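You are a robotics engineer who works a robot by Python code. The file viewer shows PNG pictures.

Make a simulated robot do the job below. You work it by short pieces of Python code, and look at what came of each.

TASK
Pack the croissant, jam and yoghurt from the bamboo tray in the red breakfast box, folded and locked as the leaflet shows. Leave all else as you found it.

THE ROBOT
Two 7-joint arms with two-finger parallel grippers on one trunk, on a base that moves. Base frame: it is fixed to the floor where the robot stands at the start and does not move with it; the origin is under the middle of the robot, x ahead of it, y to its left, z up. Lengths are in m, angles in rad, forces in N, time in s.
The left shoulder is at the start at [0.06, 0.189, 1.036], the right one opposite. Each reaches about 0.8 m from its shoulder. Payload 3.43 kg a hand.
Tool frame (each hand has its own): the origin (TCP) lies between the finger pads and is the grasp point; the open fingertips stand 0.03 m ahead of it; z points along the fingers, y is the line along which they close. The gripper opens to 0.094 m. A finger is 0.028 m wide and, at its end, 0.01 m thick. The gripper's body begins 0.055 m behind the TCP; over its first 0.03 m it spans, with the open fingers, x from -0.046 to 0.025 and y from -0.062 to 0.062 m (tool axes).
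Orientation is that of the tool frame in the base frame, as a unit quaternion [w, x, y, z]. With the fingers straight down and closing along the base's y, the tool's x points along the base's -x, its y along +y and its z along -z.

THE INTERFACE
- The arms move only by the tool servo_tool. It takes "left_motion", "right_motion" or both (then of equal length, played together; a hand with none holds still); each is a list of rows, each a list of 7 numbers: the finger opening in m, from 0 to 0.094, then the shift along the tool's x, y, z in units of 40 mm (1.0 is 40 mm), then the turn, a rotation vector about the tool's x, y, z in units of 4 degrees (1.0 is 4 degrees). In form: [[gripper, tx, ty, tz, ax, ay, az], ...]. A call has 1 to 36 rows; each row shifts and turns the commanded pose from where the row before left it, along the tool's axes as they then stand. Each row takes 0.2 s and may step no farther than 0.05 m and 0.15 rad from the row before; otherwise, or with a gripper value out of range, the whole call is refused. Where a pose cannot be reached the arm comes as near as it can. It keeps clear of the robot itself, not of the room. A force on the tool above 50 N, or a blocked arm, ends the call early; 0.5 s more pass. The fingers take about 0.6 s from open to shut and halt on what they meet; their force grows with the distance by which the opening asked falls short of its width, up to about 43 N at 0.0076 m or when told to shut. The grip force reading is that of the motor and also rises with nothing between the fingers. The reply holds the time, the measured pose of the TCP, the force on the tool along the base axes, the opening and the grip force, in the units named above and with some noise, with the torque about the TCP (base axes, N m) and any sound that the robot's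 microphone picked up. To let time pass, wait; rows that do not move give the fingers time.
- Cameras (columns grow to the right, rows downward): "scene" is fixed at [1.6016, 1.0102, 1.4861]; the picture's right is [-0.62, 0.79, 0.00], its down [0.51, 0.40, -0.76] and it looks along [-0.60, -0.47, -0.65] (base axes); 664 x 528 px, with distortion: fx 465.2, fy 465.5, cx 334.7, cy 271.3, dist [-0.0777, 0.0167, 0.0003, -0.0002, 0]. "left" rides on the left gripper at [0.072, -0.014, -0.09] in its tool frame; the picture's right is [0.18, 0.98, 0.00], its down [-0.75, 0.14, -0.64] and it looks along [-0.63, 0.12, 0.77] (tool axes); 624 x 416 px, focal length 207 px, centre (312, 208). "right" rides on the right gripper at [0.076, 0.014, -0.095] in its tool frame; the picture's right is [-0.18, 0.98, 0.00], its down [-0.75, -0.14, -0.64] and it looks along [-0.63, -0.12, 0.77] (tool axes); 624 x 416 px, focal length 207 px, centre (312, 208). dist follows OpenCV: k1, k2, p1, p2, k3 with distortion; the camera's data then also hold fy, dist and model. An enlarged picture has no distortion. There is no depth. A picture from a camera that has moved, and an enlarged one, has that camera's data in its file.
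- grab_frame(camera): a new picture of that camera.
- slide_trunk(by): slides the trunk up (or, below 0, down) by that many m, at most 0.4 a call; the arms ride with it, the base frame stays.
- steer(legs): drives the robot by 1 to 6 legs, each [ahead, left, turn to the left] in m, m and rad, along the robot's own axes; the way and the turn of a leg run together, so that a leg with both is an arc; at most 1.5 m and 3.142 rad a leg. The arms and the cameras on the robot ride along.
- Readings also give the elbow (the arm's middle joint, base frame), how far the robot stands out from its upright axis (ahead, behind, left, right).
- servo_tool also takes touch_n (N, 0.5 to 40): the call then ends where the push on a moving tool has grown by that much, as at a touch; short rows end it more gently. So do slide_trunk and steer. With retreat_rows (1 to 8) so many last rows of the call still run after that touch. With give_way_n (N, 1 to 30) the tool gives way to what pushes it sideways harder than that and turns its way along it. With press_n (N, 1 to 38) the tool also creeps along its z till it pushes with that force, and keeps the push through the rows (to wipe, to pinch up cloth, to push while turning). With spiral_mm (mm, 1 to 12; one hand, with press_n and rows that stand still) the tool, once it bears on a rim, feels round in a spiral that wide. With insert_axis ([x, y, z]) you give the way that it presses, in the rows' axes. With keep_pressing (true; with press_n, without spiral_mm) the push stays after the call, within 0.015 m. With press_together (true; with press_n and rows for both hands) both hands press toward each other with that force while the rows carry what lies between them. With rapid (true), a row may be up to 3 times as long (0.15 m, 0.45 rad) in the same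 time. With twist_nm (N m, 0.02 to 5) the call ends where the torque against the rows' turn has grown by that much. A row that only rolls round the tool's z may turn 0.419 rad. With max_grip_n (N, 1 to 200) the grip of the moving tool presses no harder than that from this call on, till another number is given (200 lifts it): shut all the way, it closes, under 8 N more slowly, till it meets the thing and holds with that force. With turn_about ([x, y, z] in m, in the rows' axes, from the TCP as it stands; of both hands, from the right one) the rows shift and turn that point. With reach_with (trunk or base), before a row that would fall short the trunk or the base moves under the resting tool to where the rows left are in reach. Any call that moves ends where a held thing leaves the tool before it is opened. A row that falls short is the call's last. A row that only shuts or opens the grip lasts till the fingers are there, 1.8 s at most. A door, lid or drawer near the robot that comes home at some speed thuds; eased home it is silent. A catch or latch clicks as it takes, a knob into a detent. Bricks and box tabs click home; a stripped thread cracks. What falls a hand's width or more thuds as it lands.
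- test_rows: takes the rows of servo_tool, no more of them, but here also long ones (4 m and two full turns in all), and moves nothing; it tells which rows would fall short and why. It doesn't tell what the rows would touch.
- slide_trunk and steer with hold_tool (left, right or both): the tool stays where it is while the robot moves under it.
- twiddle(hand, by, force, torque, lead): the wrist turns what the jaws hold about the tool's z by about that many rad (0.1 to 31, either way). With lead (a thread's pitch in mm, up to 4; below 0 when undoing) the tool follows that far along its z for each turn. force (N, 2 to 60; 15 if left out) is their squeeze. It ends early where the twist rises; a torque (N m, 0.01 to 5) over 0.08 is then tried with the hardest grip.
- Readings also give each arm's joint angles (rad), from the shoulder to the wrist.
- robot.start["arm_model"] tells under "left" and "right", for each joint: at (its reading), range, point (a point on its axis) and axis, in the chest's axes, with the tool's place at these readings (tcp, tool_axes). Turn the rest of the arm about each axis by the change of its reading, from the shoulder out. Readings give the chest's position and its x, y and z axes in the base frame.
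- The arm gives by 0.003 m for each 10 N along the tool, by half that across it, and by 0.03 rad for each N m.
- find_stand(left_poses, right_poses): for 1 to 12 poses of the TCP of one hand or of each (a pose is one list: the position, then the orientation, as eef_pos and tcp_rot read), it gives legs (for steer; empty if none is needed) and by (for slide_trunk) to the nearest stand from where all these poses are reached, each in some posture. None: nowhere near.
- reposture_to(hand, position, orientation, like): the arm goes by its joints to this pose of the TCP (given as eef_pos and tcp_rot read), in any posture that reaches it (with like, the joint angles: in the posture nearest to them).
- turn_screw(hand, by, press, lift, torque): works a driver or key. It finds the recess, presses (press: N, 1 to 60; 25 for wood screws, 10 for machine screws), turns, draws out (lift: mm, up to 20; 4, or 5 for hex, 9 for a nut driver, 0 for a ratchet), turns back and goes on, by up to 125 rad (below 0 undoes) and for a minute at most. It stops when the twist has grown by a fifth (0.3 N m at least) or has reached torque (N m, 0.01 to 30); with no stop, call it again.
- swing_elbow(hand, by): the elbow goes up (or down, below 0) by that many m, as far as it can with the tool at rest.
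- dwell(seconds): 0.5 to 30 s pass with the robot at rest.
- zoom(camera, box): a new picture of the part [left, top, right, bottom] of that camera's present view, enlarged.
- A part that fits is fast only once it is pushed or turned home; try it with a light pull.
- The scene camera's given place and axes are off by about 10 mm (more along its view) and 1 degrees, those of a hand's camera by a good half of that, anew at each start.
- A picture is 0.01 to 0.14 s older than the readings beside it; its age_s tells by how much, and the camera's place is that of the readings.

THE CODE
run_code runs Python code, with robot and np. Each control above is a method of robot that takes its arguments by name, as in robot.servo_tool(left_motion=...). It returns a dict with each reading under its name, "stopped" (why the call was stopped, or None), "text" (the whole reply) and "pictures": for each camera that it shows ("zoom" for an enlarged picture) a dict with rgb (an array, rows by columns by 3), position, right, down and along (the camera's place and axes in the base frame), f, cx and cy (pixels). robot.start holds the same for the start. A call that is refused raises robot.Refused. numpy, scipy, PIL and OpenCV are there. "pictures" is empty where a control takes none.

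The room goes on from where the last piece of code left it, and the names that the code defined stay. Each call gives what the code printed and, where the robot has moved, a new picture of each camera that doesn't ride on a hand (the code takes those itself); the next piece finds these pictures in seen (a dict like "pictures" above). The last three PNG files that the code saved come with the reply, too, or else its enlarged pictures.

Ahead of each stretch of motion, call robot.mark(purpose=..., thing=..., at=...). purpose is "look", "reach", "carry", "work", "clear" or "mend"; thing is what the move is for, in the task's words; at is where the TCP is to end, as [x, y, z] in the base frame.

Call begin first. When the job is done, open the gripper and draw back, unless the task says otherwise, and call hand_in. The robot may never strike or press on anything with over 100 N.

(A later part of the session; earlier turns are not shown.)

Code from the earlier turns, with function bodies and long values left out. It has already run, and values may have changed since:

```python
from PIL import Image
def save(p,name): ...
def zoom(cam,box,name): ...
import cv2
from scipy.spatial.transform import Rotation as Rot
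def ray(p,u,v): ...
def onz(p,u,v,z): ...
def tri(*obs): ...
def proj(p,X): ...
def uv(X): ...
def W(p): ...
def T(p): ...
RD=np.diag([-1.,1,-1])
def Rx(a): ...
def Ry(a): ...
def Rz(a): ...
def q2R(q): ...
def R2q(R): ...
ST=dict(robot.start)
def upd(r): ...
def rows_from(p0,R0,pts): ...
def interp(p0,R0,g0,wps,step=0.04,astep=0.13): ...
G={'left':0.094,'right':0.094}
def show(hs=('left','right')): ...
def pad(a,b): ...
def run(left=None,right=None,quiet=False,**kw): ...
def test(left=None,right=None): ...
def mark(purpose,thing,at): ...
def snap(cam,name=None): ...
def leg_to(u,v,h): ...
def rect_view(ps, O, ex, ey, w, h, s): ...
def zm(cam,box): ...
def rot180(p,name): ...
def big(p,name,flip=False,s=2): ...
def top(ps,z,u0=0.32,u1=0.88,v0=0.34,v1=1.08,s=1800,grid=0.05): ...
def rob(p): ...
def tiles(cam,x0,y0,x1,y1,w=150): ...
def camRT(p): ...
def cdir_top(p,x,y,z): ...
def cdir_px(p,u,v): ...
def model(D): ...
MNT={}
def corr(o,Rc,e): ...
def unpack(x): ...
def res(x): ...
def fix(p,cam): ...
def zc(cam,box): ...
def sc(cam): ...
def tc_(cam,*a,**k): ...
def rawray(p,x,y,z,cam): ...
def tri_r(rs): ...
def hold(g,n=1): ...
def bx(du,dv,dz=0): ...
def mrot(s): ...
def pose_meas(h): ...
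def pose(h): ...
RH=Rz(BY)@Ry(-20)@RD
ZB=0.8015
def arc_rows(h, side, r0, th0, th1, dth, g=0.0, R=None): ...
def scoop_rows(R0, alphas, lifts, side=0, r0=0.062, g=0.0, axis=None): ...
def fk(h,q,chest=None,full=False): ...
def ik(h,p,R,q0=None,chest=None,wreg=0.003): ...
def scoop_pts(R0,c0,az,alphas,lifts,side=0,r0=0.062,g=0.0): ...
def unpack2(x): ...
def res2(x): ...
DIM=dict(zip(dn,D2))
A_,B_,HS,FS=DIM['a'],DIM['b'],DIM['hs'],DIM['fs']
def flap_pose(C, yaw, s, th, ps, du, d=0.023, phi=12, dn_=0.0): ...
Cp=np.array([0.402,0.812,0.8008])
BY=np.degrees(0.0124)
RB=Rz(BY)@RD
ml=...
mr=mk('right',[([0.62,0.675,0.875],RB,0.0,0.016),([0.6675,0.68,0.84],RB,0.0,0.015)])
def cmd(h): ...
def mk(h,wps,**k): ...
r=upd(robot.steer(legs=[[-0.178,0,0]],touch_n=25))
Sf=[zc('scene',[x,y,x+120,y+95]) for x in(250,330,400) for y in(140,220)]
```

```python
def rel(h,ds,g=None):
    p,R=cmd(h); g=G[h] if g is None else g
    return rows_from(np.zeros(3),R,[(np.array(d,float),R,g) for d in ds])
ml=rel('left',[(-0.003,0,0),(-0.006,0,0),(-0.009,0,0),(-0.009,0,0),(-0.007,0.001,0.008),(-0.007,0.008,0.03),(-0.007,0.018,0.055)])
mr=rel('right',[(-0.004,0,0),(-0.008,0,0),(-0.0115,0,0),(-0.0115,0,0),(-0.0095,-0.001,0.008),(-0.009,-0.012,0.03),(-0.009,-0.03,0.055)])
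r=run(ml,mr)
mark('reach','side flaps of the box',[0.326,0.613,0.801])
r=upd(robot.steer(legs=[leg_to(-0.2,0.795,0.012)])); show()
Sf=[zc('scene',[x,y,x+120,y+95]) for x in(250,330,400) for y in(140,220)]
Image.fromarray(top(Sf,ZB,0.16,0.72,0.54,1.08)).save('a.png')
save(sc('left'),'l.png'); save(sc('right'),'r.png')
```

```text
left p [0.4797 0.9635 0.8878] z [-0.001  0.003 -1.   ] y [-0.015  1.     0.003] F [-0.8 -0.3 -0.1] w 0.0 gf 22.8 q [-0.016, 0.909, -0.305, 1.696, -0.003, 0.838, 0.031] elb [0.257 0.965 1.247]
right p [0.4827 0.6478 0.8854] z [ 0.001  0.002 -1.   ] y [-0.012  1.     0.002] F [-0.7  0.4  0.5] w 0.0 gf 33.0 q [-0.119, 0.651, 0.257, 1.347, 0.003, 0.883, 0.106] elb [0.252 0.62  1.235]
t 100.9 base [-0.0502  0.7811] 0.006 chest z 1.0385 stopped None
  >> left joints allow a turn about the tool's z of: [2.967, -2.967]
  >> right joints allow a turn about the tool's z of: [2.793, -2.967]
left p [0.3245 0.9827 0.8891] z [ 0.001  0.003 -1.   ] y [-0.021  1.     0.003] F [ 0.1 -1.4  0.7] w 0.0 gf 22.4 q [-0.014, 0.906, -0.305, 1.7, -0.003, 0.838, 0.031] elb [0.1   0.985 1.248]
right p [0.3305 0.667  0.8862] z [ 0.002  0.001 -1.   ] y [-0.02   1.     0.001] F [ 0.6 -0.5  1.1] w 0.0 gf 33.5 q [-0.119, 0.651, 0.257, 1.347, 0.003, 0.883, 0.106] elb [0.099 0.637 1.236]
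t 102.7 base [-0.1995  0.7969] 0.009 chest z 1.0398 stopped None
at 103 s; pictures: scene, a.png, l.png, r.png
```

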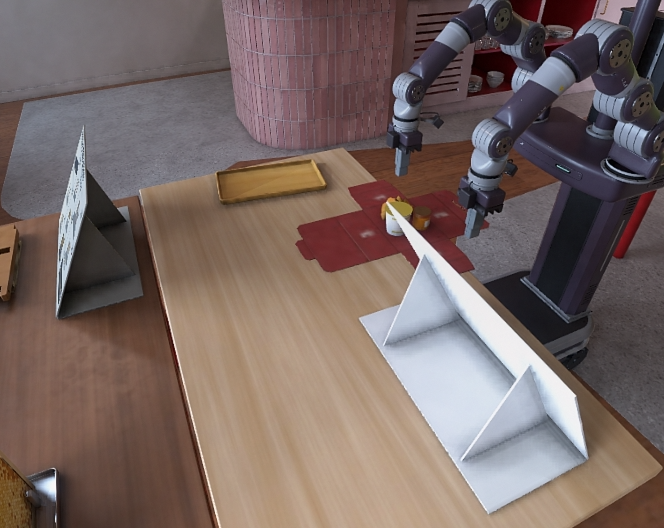

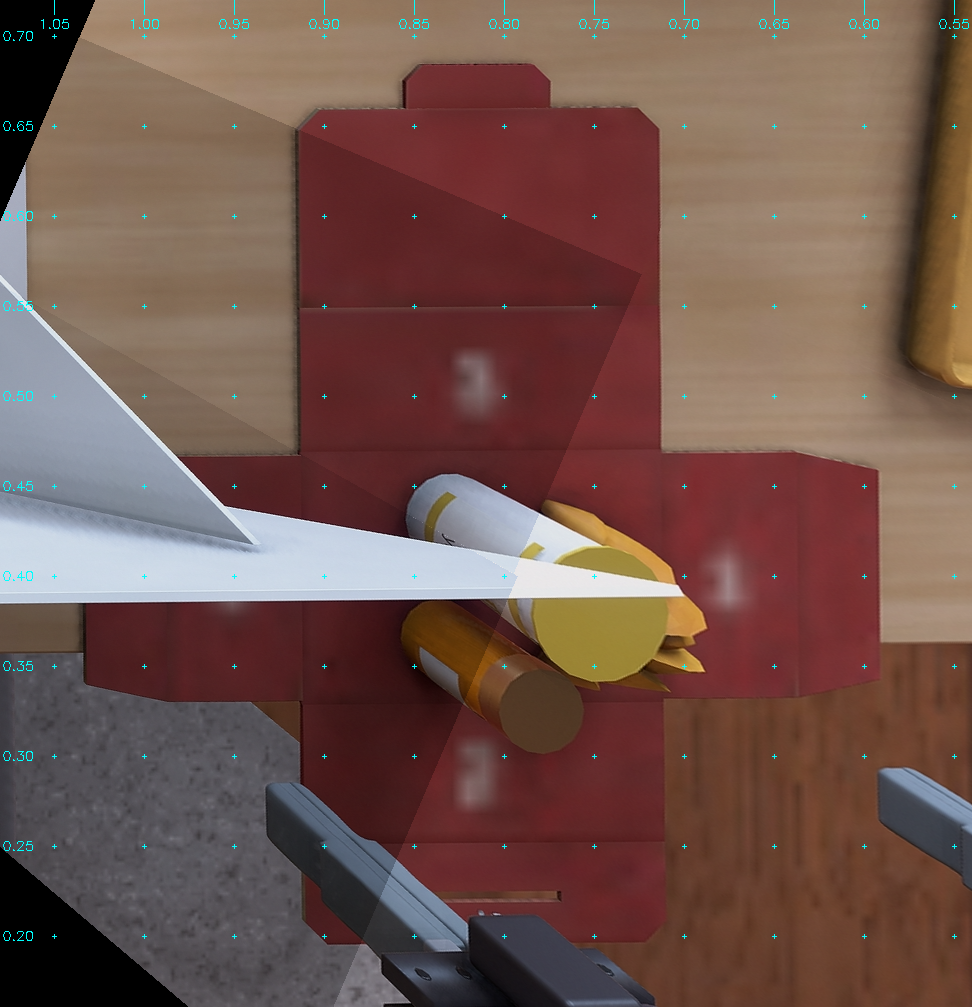

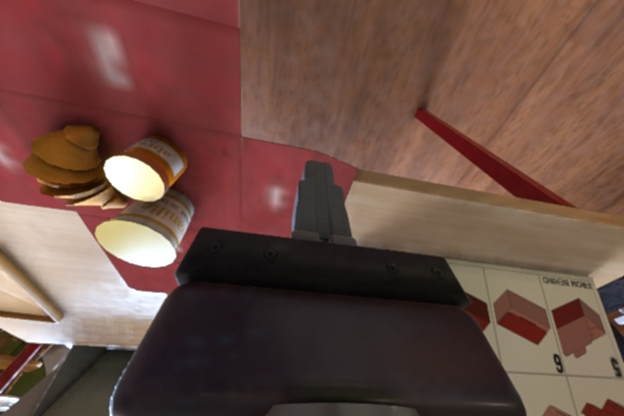

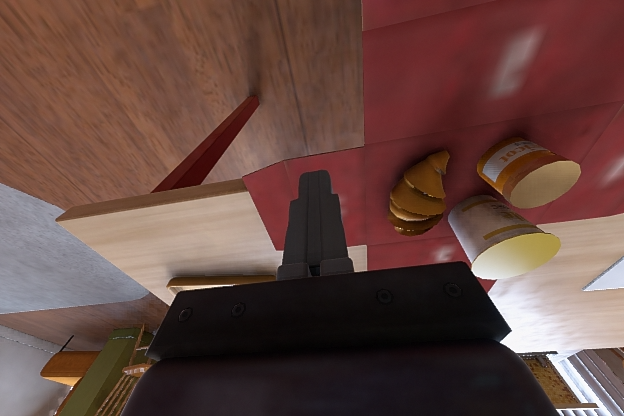

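```python
Lf=tc_('left',0,0,420,260,w=210); Rf=tc_('right',210,0,624,280,w=210)
Image.fromarray(np.hstack([top(Lf,ZB,0.28,0.50,0.84,1.06,3000,0.02),top(Rf,ZB,0.28,0.50,0.56,0.78,3000,0.02)])).save('a.png')
CB=np.array([0.400,0.812,0.8008]); YB=0.3
def shoulder(h):
    return fk(h,ST[h+'_joint angles'],full=True)[2][1]
def swing_pts(h,s,p1,R1,g1,n=16):
    p0,R0=cmd(h); sh=shoulder(h); pts=[]
    # final azimuth and roll of the target
    z1=R1[:,2]; az1=np.degrees(np.arctan2(z1[1],z1[0])); al1=np.degrees(np.arccos(-z1[2]))
    Rn=Rz(az1)@Ry(-al1)@RD; ro1=np.degrees(Rot.from_matrix(Rn.T@R1).as_rotvec()[2])
    azs=np.degrees(np.arctan2(*(p0-sh)[[1,0]])); ro0=np.degrees(Rot.from_matrix((Rz(azs)@RD).T@R0).as_rotvec()[2])
    sm=lambda t:np.clip(t,0,1)**2*(3-2*np.clip(t,0,1))
    for i in range(1,n+1):
        t=i/n
        p=p0+(p1-p0)*np.array([sm(t*1.3),sm(t*1.6),sm((t-0.35)/0.65)])
        azp=np.degrees(np.arctan2(*(p-sh)[[1,0]])); k=sm((t-0.55)/0.45)
        R=Rz(azp*(1-k)+az1*k)@Ry(-al1*t)@RD@Rz(ro0+(ro1-ro0)*t)
        pts.append((p,R,G[h]+(g1-G[h])*min(1,t*2)))
    return p0,R0,pts
MM={}
for h,s in(('left',1),('right',-1)):
    p1,R1=flap_pose(CB,YB,s,0,0,-0.108)
    p0_,R0_,pts=swing_pts(h,s,p1,R1,0.03,18); MM[h]=rows_from(p0_,R0_,pts)
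    print(h,max(np.linalg.norm(r_[4:])*np.radians(4) for r_ in MM[h]))
    for p,R,g in pts[1::2]: print(p.round(3),'tip',(p+0.03*R[:,2]).round(3),'cam',(p+R@MNT[h][0]).round(3))
test(MM['left'],MM['right'])
```

```text
left 0.12771006830086712
[0.323 0.985 0.889] tip [0.328 0.985 0.86 ] cam [0.24  0.957 0.966]
[0.318 0.991 0.889] tip [0.328 0.991 0.861] cam [0.229 0.95  0.952]
[0.311 0.998 0.889] tip [0.326 0.998 0.863] cam [0.22  0.946 0.94 ]
[0.304 1.004 0.884] tip [0.323 1.005 0.861] cam [0.214 0.943 0.924]
[0.297 1.009 0.868] tip [0.32  1.01  0.849] cam [0.21  0.939 0.899]
[0.293 1.01  0.847] tip [0.319 1.01  0.832] cam [0.204 0.939 0.871]
[0.291 1.01  0.825] tip [0.319 1.008 0.814] cam [0.197 0.944 0.845]
[0.291 1.01  0.808] tip [0.32  1.005 0.802] cam [0.192 0.952 0.825]
[0.291 1.01  0.801] tip [0.32  1.004 0.801] cam [0.188 0.958 0.815]
right 0.128786180698961
[0.328 0.663 0.886] tip [0.334 0.663 0.857] cam [0.24  0.686 0.968]
[0.323 0.651 0.886] tip [0.333 0.652 0.858] cam [0.227 0.687 0.954]
[0.315 0.637 0.886] tip [0.33  0.638 0.86 ] cam [0.217 0.685 0.941]
[0.307 0.624 0.881] tip [0.327 0.625 0.858] cam [0.209 0.682 0.925]
[0.3   0.615 0.866] tip [0.323 0.615 0.847] cam [0.204 0.682 0.9  ]
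[0.295 0.613 0.845] tip [0.321 0.614 0.83 ] cam [0.197 0.682 0.873]
[0.293 0.613 0.824] tip [0.321 0.616 0.814] cam [0.192 0.678 0.846]
[0.293 0.613 0.807] tip [0.322 0.618 0.802] cam [0.187 0.672 0.825]
[0.293 0.613 0.801] tip [0.322 0.619 0.801] cam [0.184 0.667 0.815]
every row is in reach
at 103 s; pictures: scene, a.png
```

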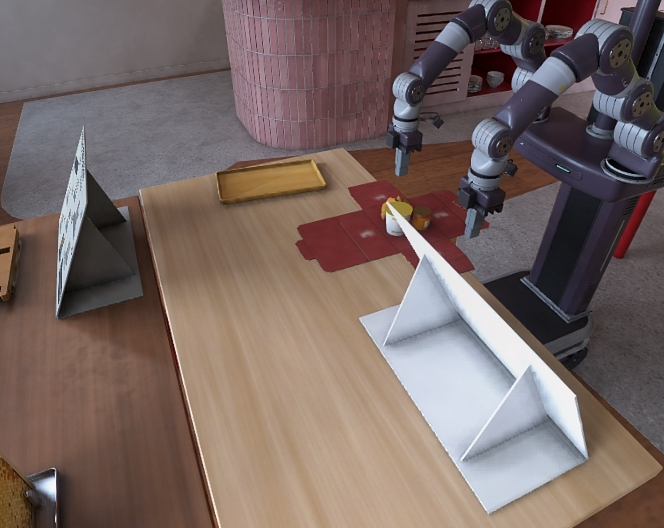

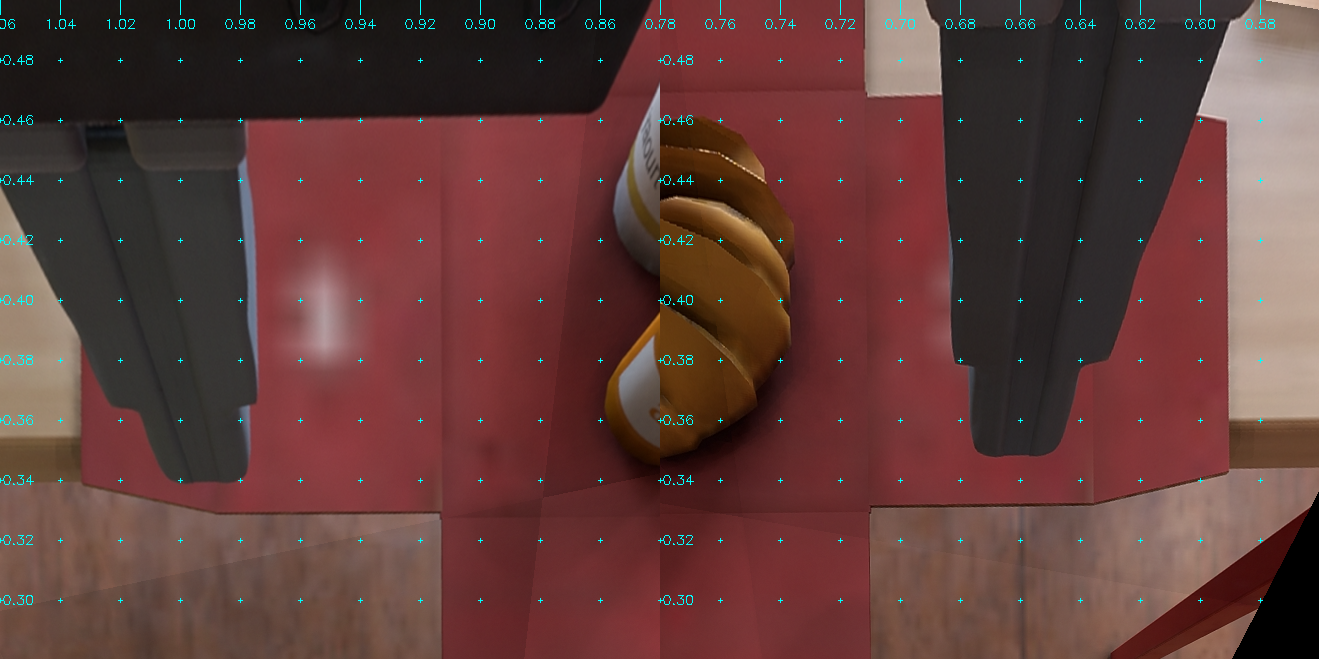

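```python
r=run(MM['left'],MM['right'],max_grip_n=8)
La=sc('left'); Ra=sc('right')
Image.fromarray(np.vstack([La['rgb'],Ra['rgb']]).astype(np.uint8)).save('a.png')
b=zc('scene',[330,150,560,320]); big(b,'b.png')
```

```text
left p [0.2933 1.009  0.7993] z [ 0.979 -0.202  0.003] y [ 0.003 -0.001 -1.   ] F [-0.3  0.1 -0.5] w 0.0298 gf 0.1 q [0.265, 1.264, 0.244, 2.011, -0.508, -1.908, 1.391] elb [0.154 1.069 1.066]
right p [0.2968 0.6128 0.8003] z [0.977 0.214 0.003] y [-0.002 -0.002  1.   ] F [-0.6 -0.4  0.4] w 0.0297 gf 0.1 q [0.164, 0.756, 1.143, 1.403, -0.374, -1.726, 1.515] elb [0.104 0.568 1.073]
t 107.5 base [-0.1994  0.7969] 0.009 chest z 1.0396 stopped None
  >> left joints allow a turn about the tool's z of: [4.363, -1.571]
  >> right joints allow a turn about the tool's z of: [1.396, -4.538]
at 108 s; pictures: scene, a.png, b.png
```

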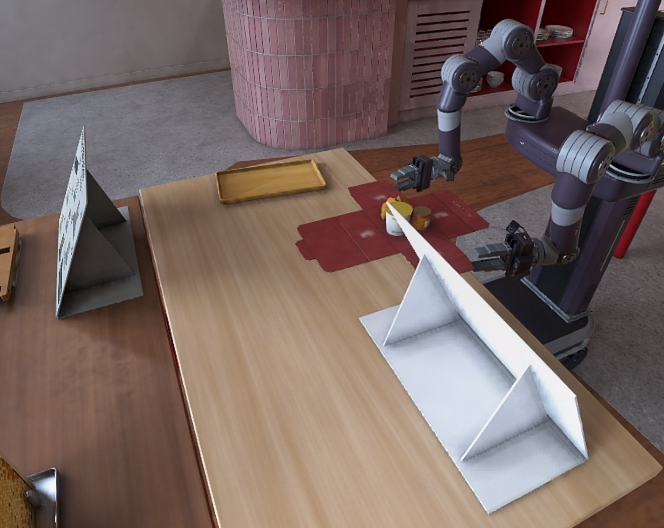

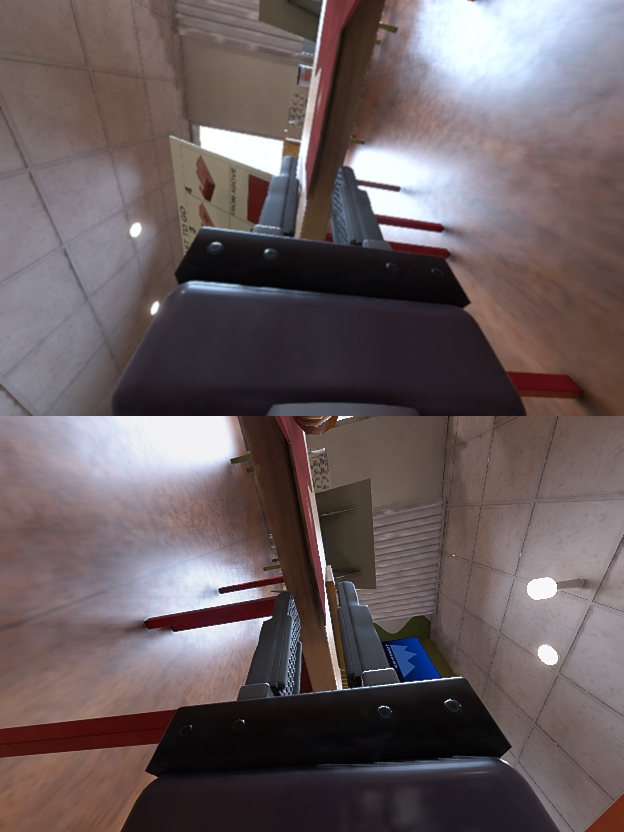

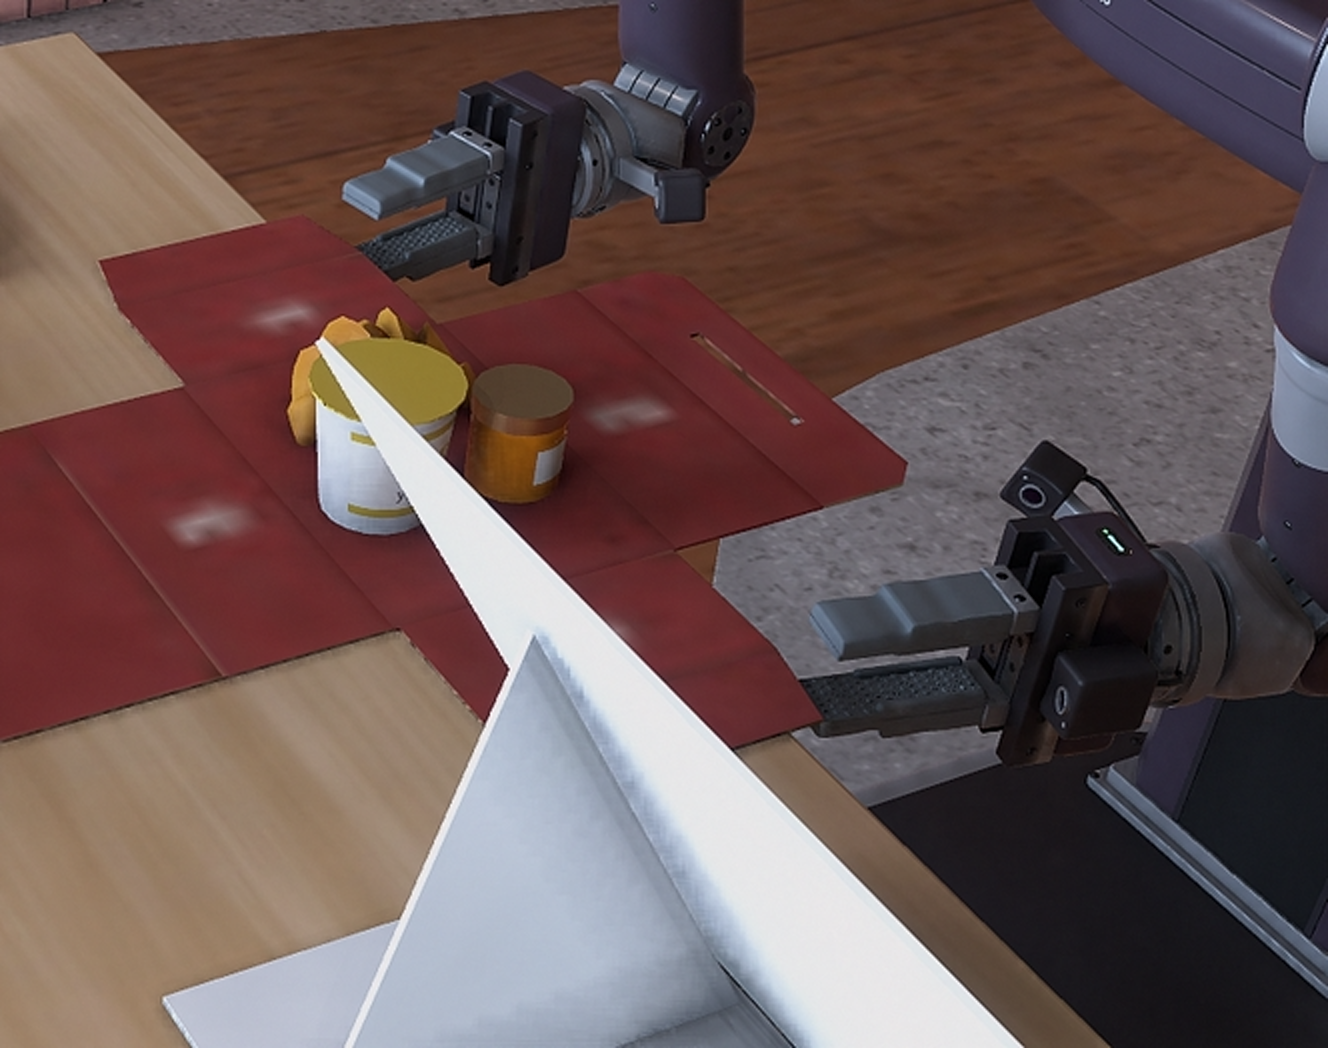

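```python
CB=np.array([0.398,0.8117,0.8012]); YB=0.45
DU={'left':-0.0775,'right':-0.075}; SS={'left':1,'right':-1}
def fp(h,th,ps,du=None,**k): return flap_pose(CB,YB,SS[h],th,ps,DU[h] if du is None else du,d=k.pop('d',0.028),**k)
MM={h:mk(h,[(*fp(h,0,0),0.016,0.008)]) for h in SS}
r=run(MM['left'],MM['right'],touch_n=4)
if not ST['stopped']:
    r=run(hold(0.001,3),hold(0.001,3))
La=zc('left',[230,100,410,250]); Ra=zc('right',[230,100,410,250])
Image.fromarray(np.vstack([La['rgb'],Ra['rgb']]).astype(np.uint8)).save('a.png')
print(ST['left_moment'],ST['right_moment'])
```

```text
left p [0.3175 1.0148 0.8012] z [ 0.98  -0.201 -0.006] y [-0.006  0.001 -1.   ] F [ 0.  -0.1 -0.3] w 0.0171 gf 0.1 q [0.258, 1.257, 0.206, 1.96, -0.485, -1.819, 1.442] elb [0.155 1.066 1.073]
right p [0.3219 0.6092 0.8018] z [ 0.977  0.215 -0.008] y [0.007 0.004 1.   ] F [ 0.2 -0.7  0.5] w 0.018 gf 0.0 q [0.168, 0.773, 1.091, 1.363, -0.374, -1.646, 1.536] elb [0.11  0.566 1.077]
t 110.4 base [-0.1994  0.7969] 0.009 chest z 1.0396 stopped None
  >> left joints allow a turn about the tool's z of: [4.363, -1.571]
  >> right joints allow a turn about the tool's z of: [1.396, -4.538]
left p [0.3187 1.0141 0.8013] z [ 0.979 -0.202 -0.002] y [-0.002 -0.001 -1.   ] F [ 0.5 -1.9  1.9] w 0.0011 gf 18.5 q [0.258, 1.258, 0.206, 1.957, -0.487, -1.82, 1.442] elb [0.158 1.068 1.072]
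right p [0.3213 0.6086 0.8022] z [ 0.977  0.215 -0.003] y [ 0.003 -0.002  1.   ] F [0.7 0.7 2.3] w 0.0016 gf 5.6 q [0.168, 0.775, 1.091, 1.361, -0.375, -1.648, 1.541] elb [0.11  0.565 1.074]
t 112.0 base [-0.1994  0.7969] 0.009 chest z 1.0396 stopped None
  >> left joints allow a turn about the tool's z of: [4.363, -1.571]
  >> right joints allow a turn about the tool's z of: [1.396, -4.538]
[-0.02, -0.07, 0.04] [0.0, -0.07, -0.02]
at 112 s; pictures: scene, a.png
```

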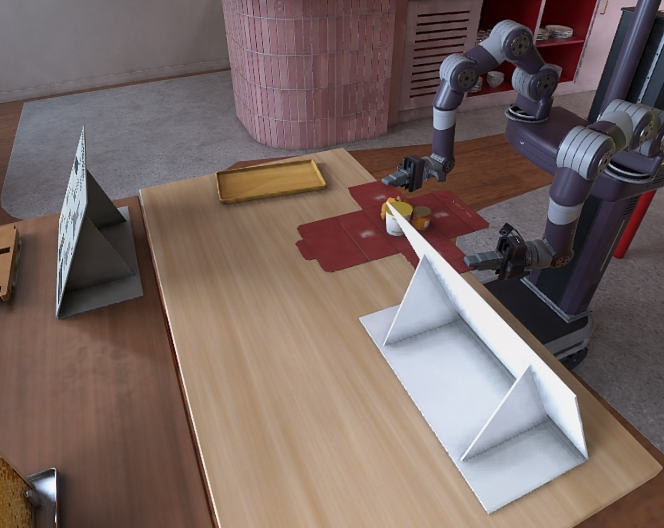

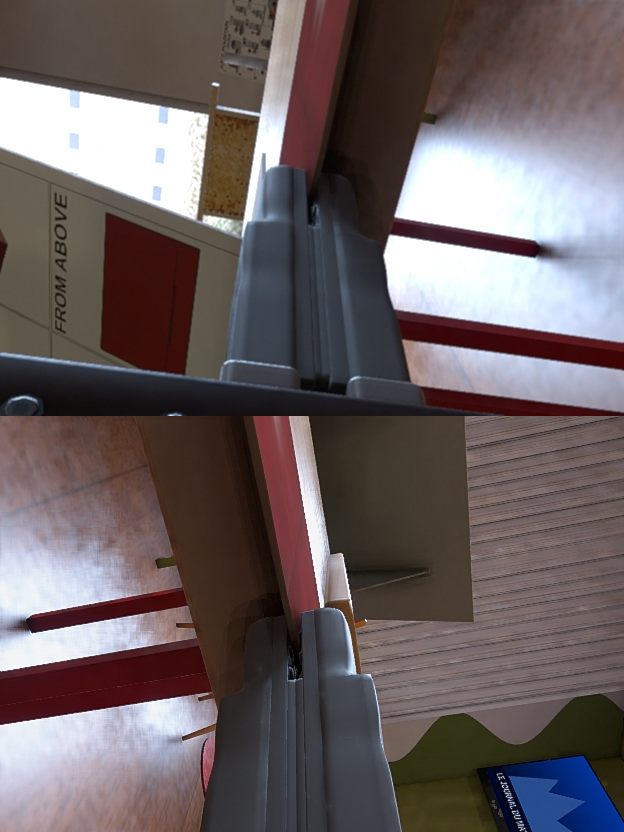

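```python
def fold_rows(h,path,g=0.001,step=6.0):
    pts=[]
    for (a0,b0),(a1,b1) in zip(path[:-1],path[1:]):
        n=max(1,int(np.ceil(max(abs(a1-a0),abs(b1-b0),abs(a1+b1-a0-b0))/step)))
        for i in range(1,n+1): pts.append((*fp(h,a0+(a1-a0)*i/n,b0+(b1-b0)*i/n),g))
    return rows_from(*fp(h,*path[0]),pts)
def mom(h):
    return T(ST[h+'_moment']).round(3)
test(fold_rows('left',[(0,0),(90,0)]),fold_rows('right',[(0,0),(90,0),(110,0),(90,0),(90,90)],step=7.5))
mark('work','side walls of the box',fp('right',90,0)[0])
r=run(fold_rows('left',[(0,0),(4,0),(45,0)])+hold(0.001,3),fold_rows('right',[(0,0),(4,0),(45,0)])+hold(0.001,3))
print(mom('left'),mom('right'))
b=zc('scene',[330,130,560,300]); big(b,'b.png')
```

```text
every row is in reach
left p [0.3189 0.9862 0.8742] z [ 0.978 -0.138 -0.155] y [-0.011  0.708 -0.706] F [-0.1 -0.6 -1.2] w 0.0011 gf 18.5 q [0.103, 0.897, 0.216, 2.225, -0.25, -1.607, 0.745] elb [0.134 1.017 1.177]
right p [0.3214 0.6372 0.8752] z [ 0.977  0.154 -0.15 ] y [-0.004  0.71   0.704] F [ 0.8  0.3 -1.1] w 0.0016 gf 5.2 q [0.009, 0.363, 1.077, 1.672, -0.155, -1.393, 0.798] elb [0.077 0.605 1.175]
t 114.3 base [-0.1994  0.7969] 0.009 chest z 1.0396 stopped None
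  >> left joints allow a turn about the tool's z of: [3.665, -2.269]
  >> right joints allow a turn about the tool's z of: [2.094, -3.84]
[ 0.011  0.108 -0.08 ] [-0.023  0.044 -0.05 ]
at 114 s; pictures: scene, b.png
```

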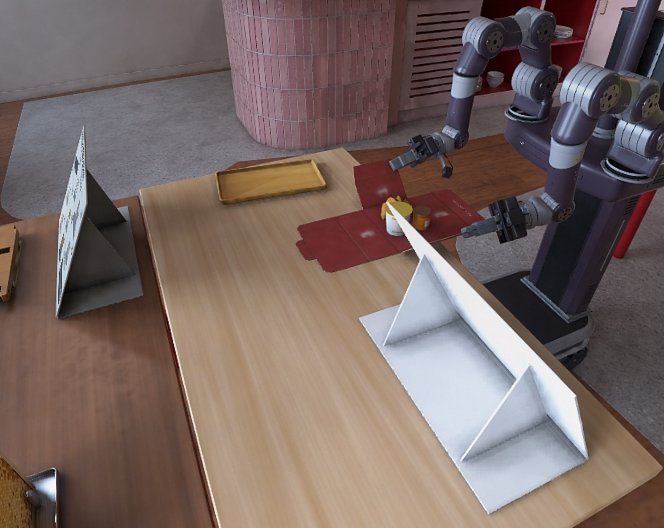

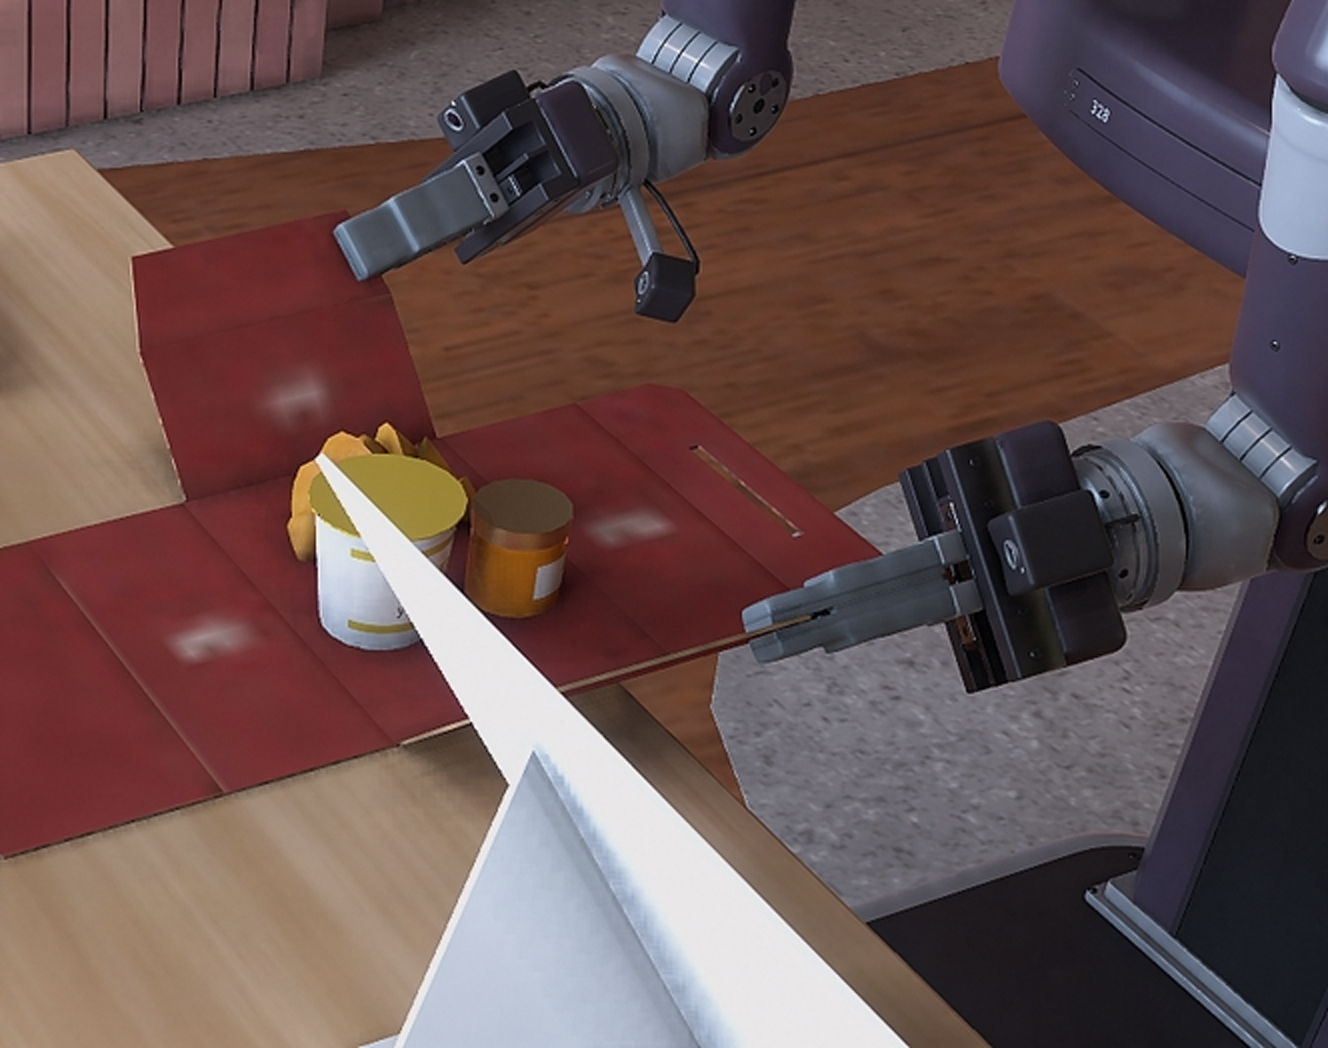

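```python
r=run(fold_rows('left',[(45,0),(90,0)])+hold(0.001,3),fold_rows('right',[(45,0),(90,0)])+hold(0.001,3))
print(mom('left'),mom('right'))
Ra0=sc('right')
r=run(right=[[0.02,0,0,0,0,0,0],[0.045,0,0,0,0,0,0],[0.07,0,0,0,0,0,0]]+hold(0.07,1))
Ra=sc('right'); La=sc('left')
Image.fromarray(np.vstack([np.hstack([Ra0['rgb'][::-1,::-1],Ra['rgb'][::-1,::-1]]),np.hstack([La['rgb'][::-1,::-1],La['rgb']*0])]).astype(np.uint8)).save('a.png')
b=zc('scene',[330,130,560,300]); big(b,'b.png')
```

```text
left p [0.3203 0.9119 0.9046] z [ 0.978  0.009 -0.208] y [-0.009  1.     0.001] F [-0.2  0.7  0.1] w 0.0011 gf 18.0 q [-0.286, 0.764, 0.185, 2.269, 0.283, -1.435, 0.019] elb [0.103 0.912 1.219]
right p [0.3206 0.7119 0.9041] z [ 0.977  0.006 -0.211] y [-0.006  1.    -0.001] F [ 0.4 -0.1  2.2] w 0.0016 gf 5.2 q [-0.372, 0.279, 0.97, 1.742, 0.389, -1.222, -0.059] elb [0.052 0.683 1.21 ]
t 116.6 base [-0.1994  0.7969] 0.009 chest z 1.0396 stopped None
  >> left joints allow a turn about the tool's z of: [2.967, -2.967]
  >> right joints allow a turn about the tool's z of: [3.142, -2.967]
[ 0.026  0.014 -0.02 ] [ 0.006 -0.076 -0.03 ]
right p [0.3208 0.7115 0.9029] z [ 0.977  0.009 -0.214] y [-0.009  1.     0.001] F [ 0.5 -0.2 -0.2] w 0.0695 gf 0.3 q [-0.368, 0.279, 0.97, 1.744, 0.387, -1.218, -0.056] elb [0.049 0.684 1.211]
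t 118.2 base [-0.1994  0.7969] 0.009 chest z 1.0396 stopped None
  >> right joints allow a turn about the tool's z of: [3.142, -2.967]
at 118 s; pictures: scene, a.png, b.png
```

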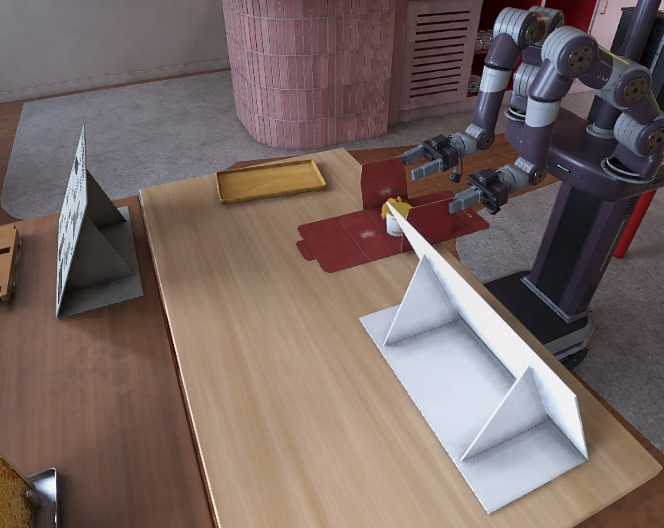

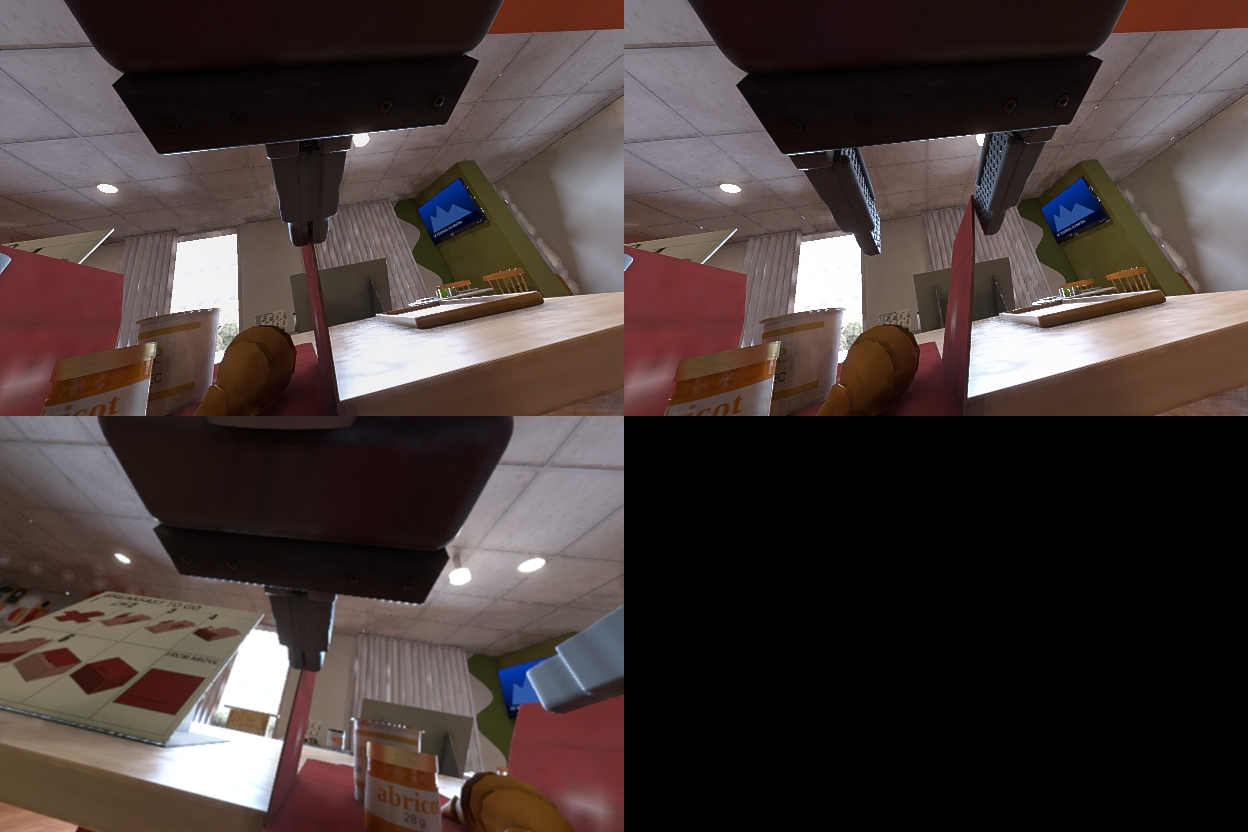

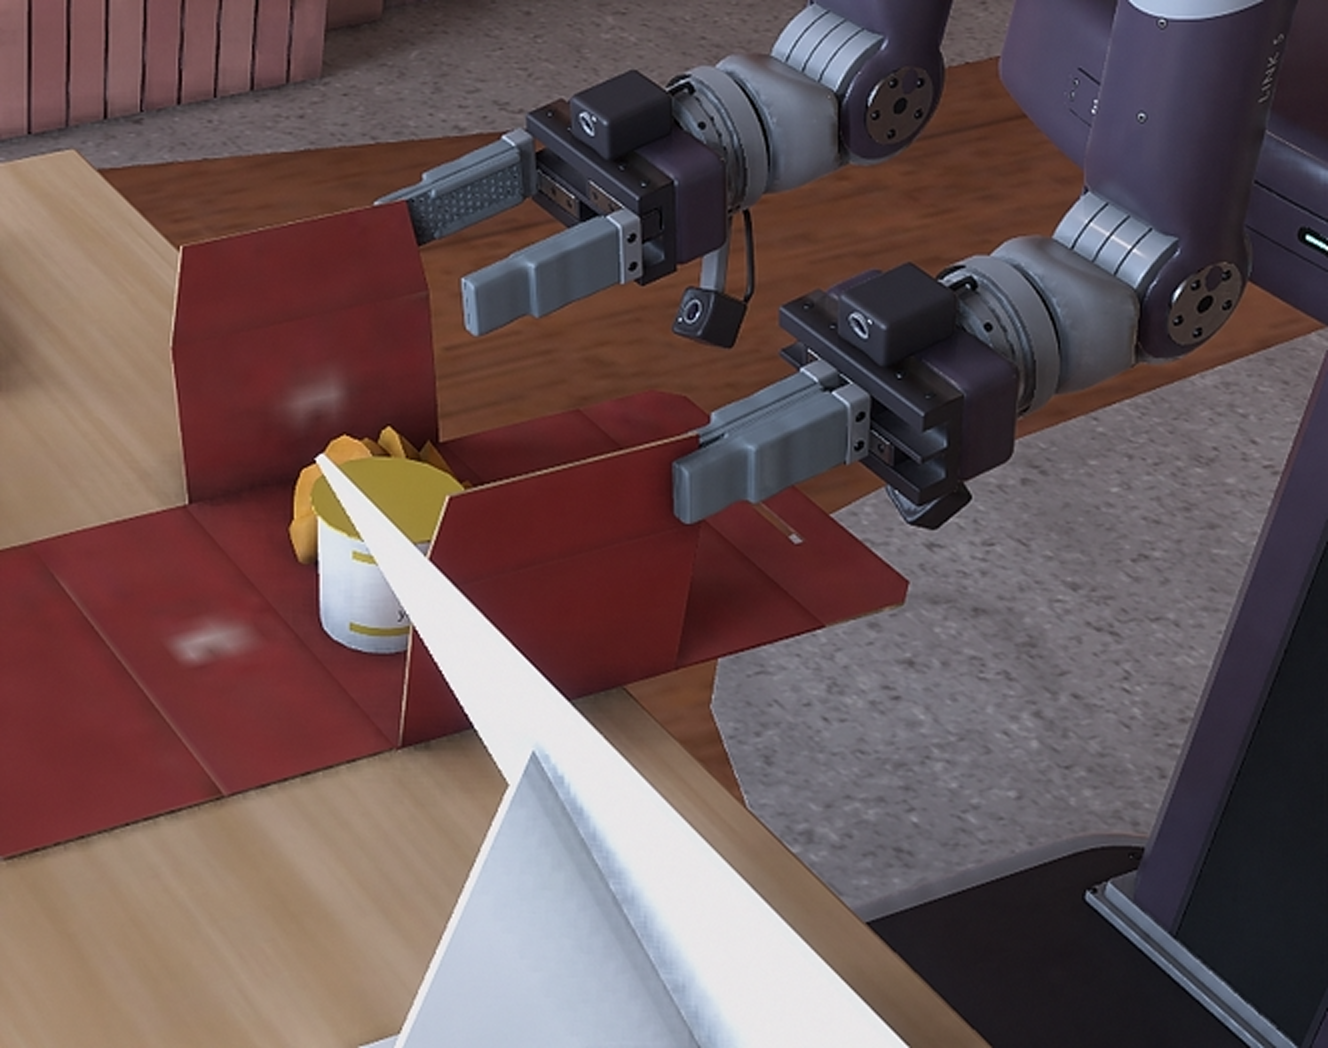

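```python
def front(ps,u,v0=0.64,v1=0.98,z0=0.79,z1=0.94,s=3600,grid=0.02):
    im=rect_view(ps,np.array([u,v1,z1]),[0,-1,0],[0,0,-1],v1-v0,z1-z0,s)
    for v in np.arange(np.ceil(v0/grid)*grid,v1,grid):
        x=int(round((v1-v)*s)); cv2.putText(im,'%.2f'%v,(x-16,14),0,0.45,(0,255,255),1)
        for z in np.arange(np.ceil(z0/grid)*grid,z1,grid): cv2.drawMarker(im,(x,int(round((z1-z)*s))),(0,255,255),0,5)
    for z in np.arange(np.ceil(z0/grid)*grid,z1,grid): cv2.putText(im,'%.2f'%z,(2,int(round((z1-z)*s))+4),0,0.45,(0,255,255),1)
    return im
Rf=[sc('right')]+[zc('right',[210,y,390,y+120]) for y in(0,110)]
Lf=[sc('left')]+[zc('left',[250,y,430,y+120]) for y in(0,110)]
Image.fromarray(np.vstack([front(Rf,0.331),front(Lf,0.329)])).save('a.png')
```

```text
at 118 s; pictures: a.png
```

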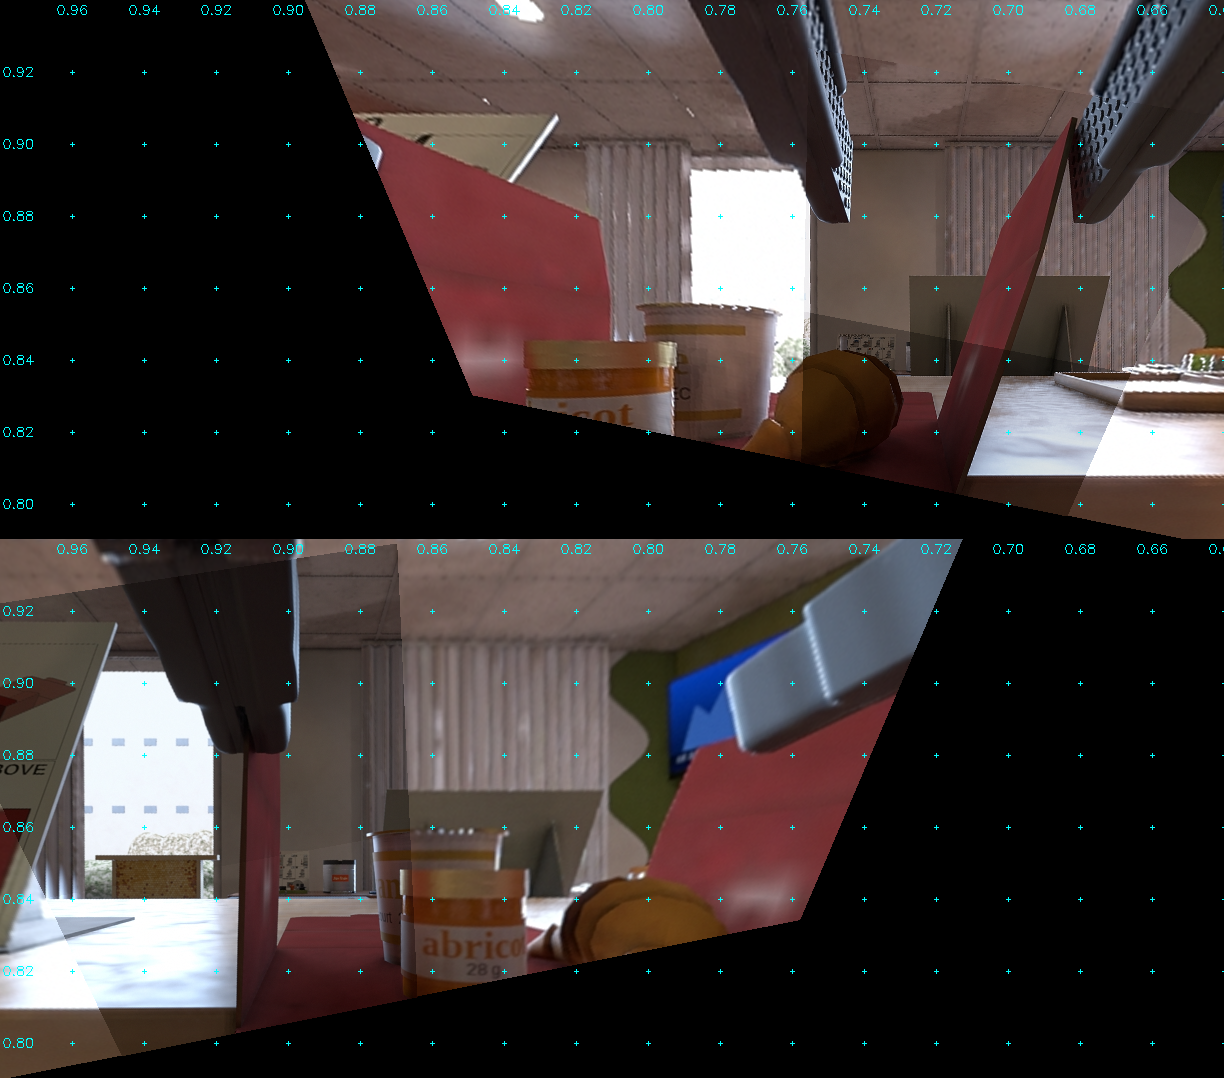

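```python
r=run(right=hold(0.094,2))
Rf=[sc('right')]+[zc('right',[180,y,390,y+140]) for y in(0,110)]
Image.fromarray(front(Rf,0.331,0.63,0.80,0.79,0.94,6000,0.01)).save('a.png')
```

```text
right p [0.3208 0.7119 0.9028] z [ 0.977  0.008 -0.215] y [-0.008  1.     0.002] F [-0.3  0.3  0.1] w 0.0937 gf 0.5 q [-0.37, 0.279, 0.969, 1.744, 0.391, -1.216, -0.058] elb [0.048 0.684 1.211]
t 119.0 base [-0.1994  0.7969] 0.009 chest z 1.0396 stopped None
  >> right joints allow a turn about the tool's z of: [3.142, -2.967]
at 119 s; pictures: scene, a.png
```

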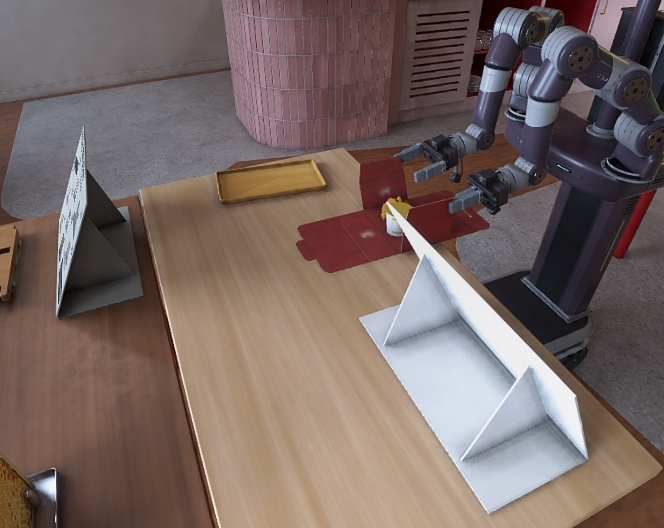

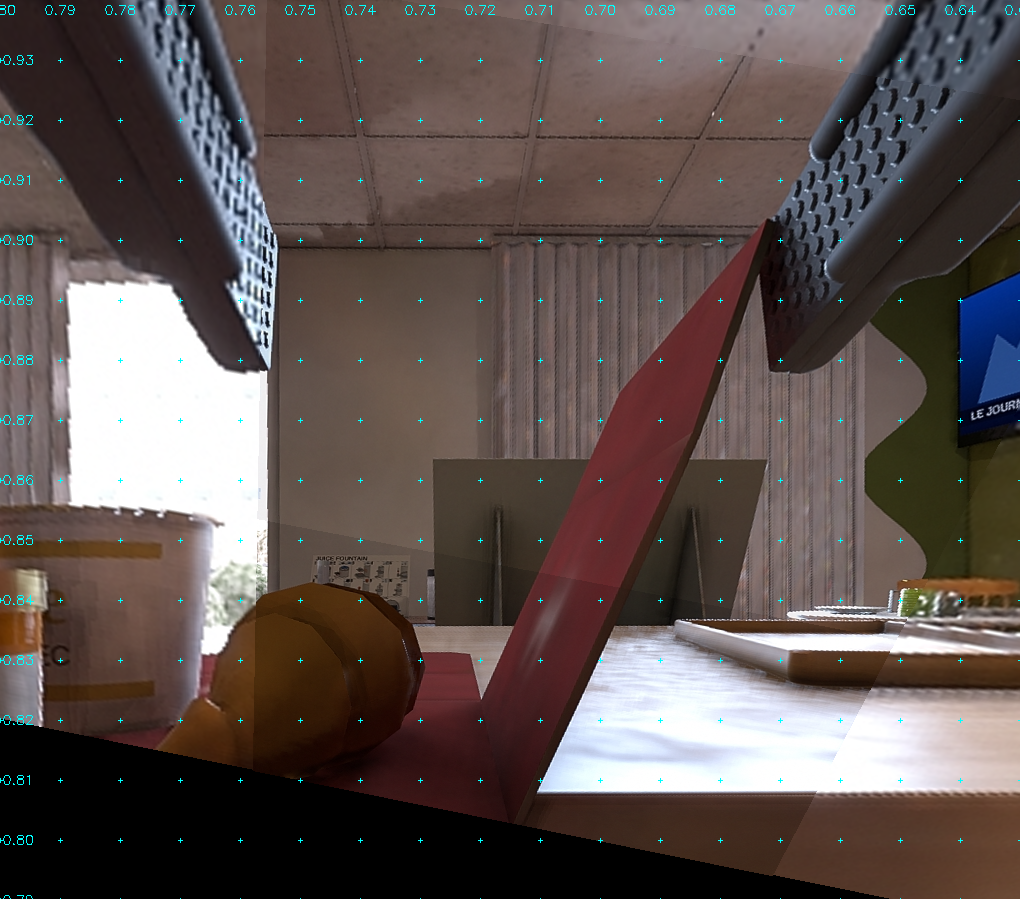

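```python
r=run(right=[[0.06,0,0,0,0,0,0],[0.03,0,0,0,0,0,0],[0.008,0,0,0,0,0,0],[0.001,0,0,0,0,0,0]]+hold(0.001,1),max_grip_n=12)
ml=fold_rows('left',[(90,0),(66,0)],step=4.8); mr=fold_rows('right',[(90,0),(120,0)])
test(ml,mr)
mark('work','right side wall of the box',fp('right',120,0)[0])
r=run(ml+hold(0.001,3),mr+hold(0.001,3))
print(mom('left'),mom('right'))
b=zc('scene',[330,130,560,300]); big(b,'b.png')
```

```text
right p [0.3203 0.711  0.9038] z [ 0.977  0.007 -0.213] y [-0.008  1.    -0.001] F [-0.5 -1.3  1.2] w 0.0008 gf 25.2 q [-0.372, 0.281, 0.97, 1.74, 0.391, -1.22, -0.061] elb [0.049 0.683 1.21 ]
t 125.6 base [-0.1994  0.7969] 0.009 chest z 1.0396 stopped None
  >> right joints allow a turn about the tool's z of: [3.142, -2.967]
every row is in reach
left p [0.3188 0.9558 0.8952] z [ 0.979 -0.07  -0.192] y [-0.014  0.915 -0.404] F [-1.3 -0.6  1.1] w 0.0011 gf 18.4 q [-0.066, 0.782, 0.234, 2.262, -0.016, -1.515, 0.422] elb [0.12  0.973 1.207]
right p [0.3211 0.763  0.8908] z [ 0.979 -0.097 -0.181] y [-0.007  0.864 -0.504] F [0.6 1.  3.4] w 0.0008 gf 24.7 q [-0.586, 0.452, 0.876, 1.634, 0.726, -1.251, -0.66] elb [0.052 0.738 1.189]
t 127.3 base [-0.1994  0.7969] 0.009 chest z 1.0391 stopped None
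  >> left joints allow a turn about the tool's z of: [3.316, -2.443]
  >> right joints allow a turn about the tool's z of: [3.84, -2.443]
[-0.007 -0.094  0.06 ] [-0.063  0.034 -0.02 ]
at 127 s; pictures: scene, b.png
```

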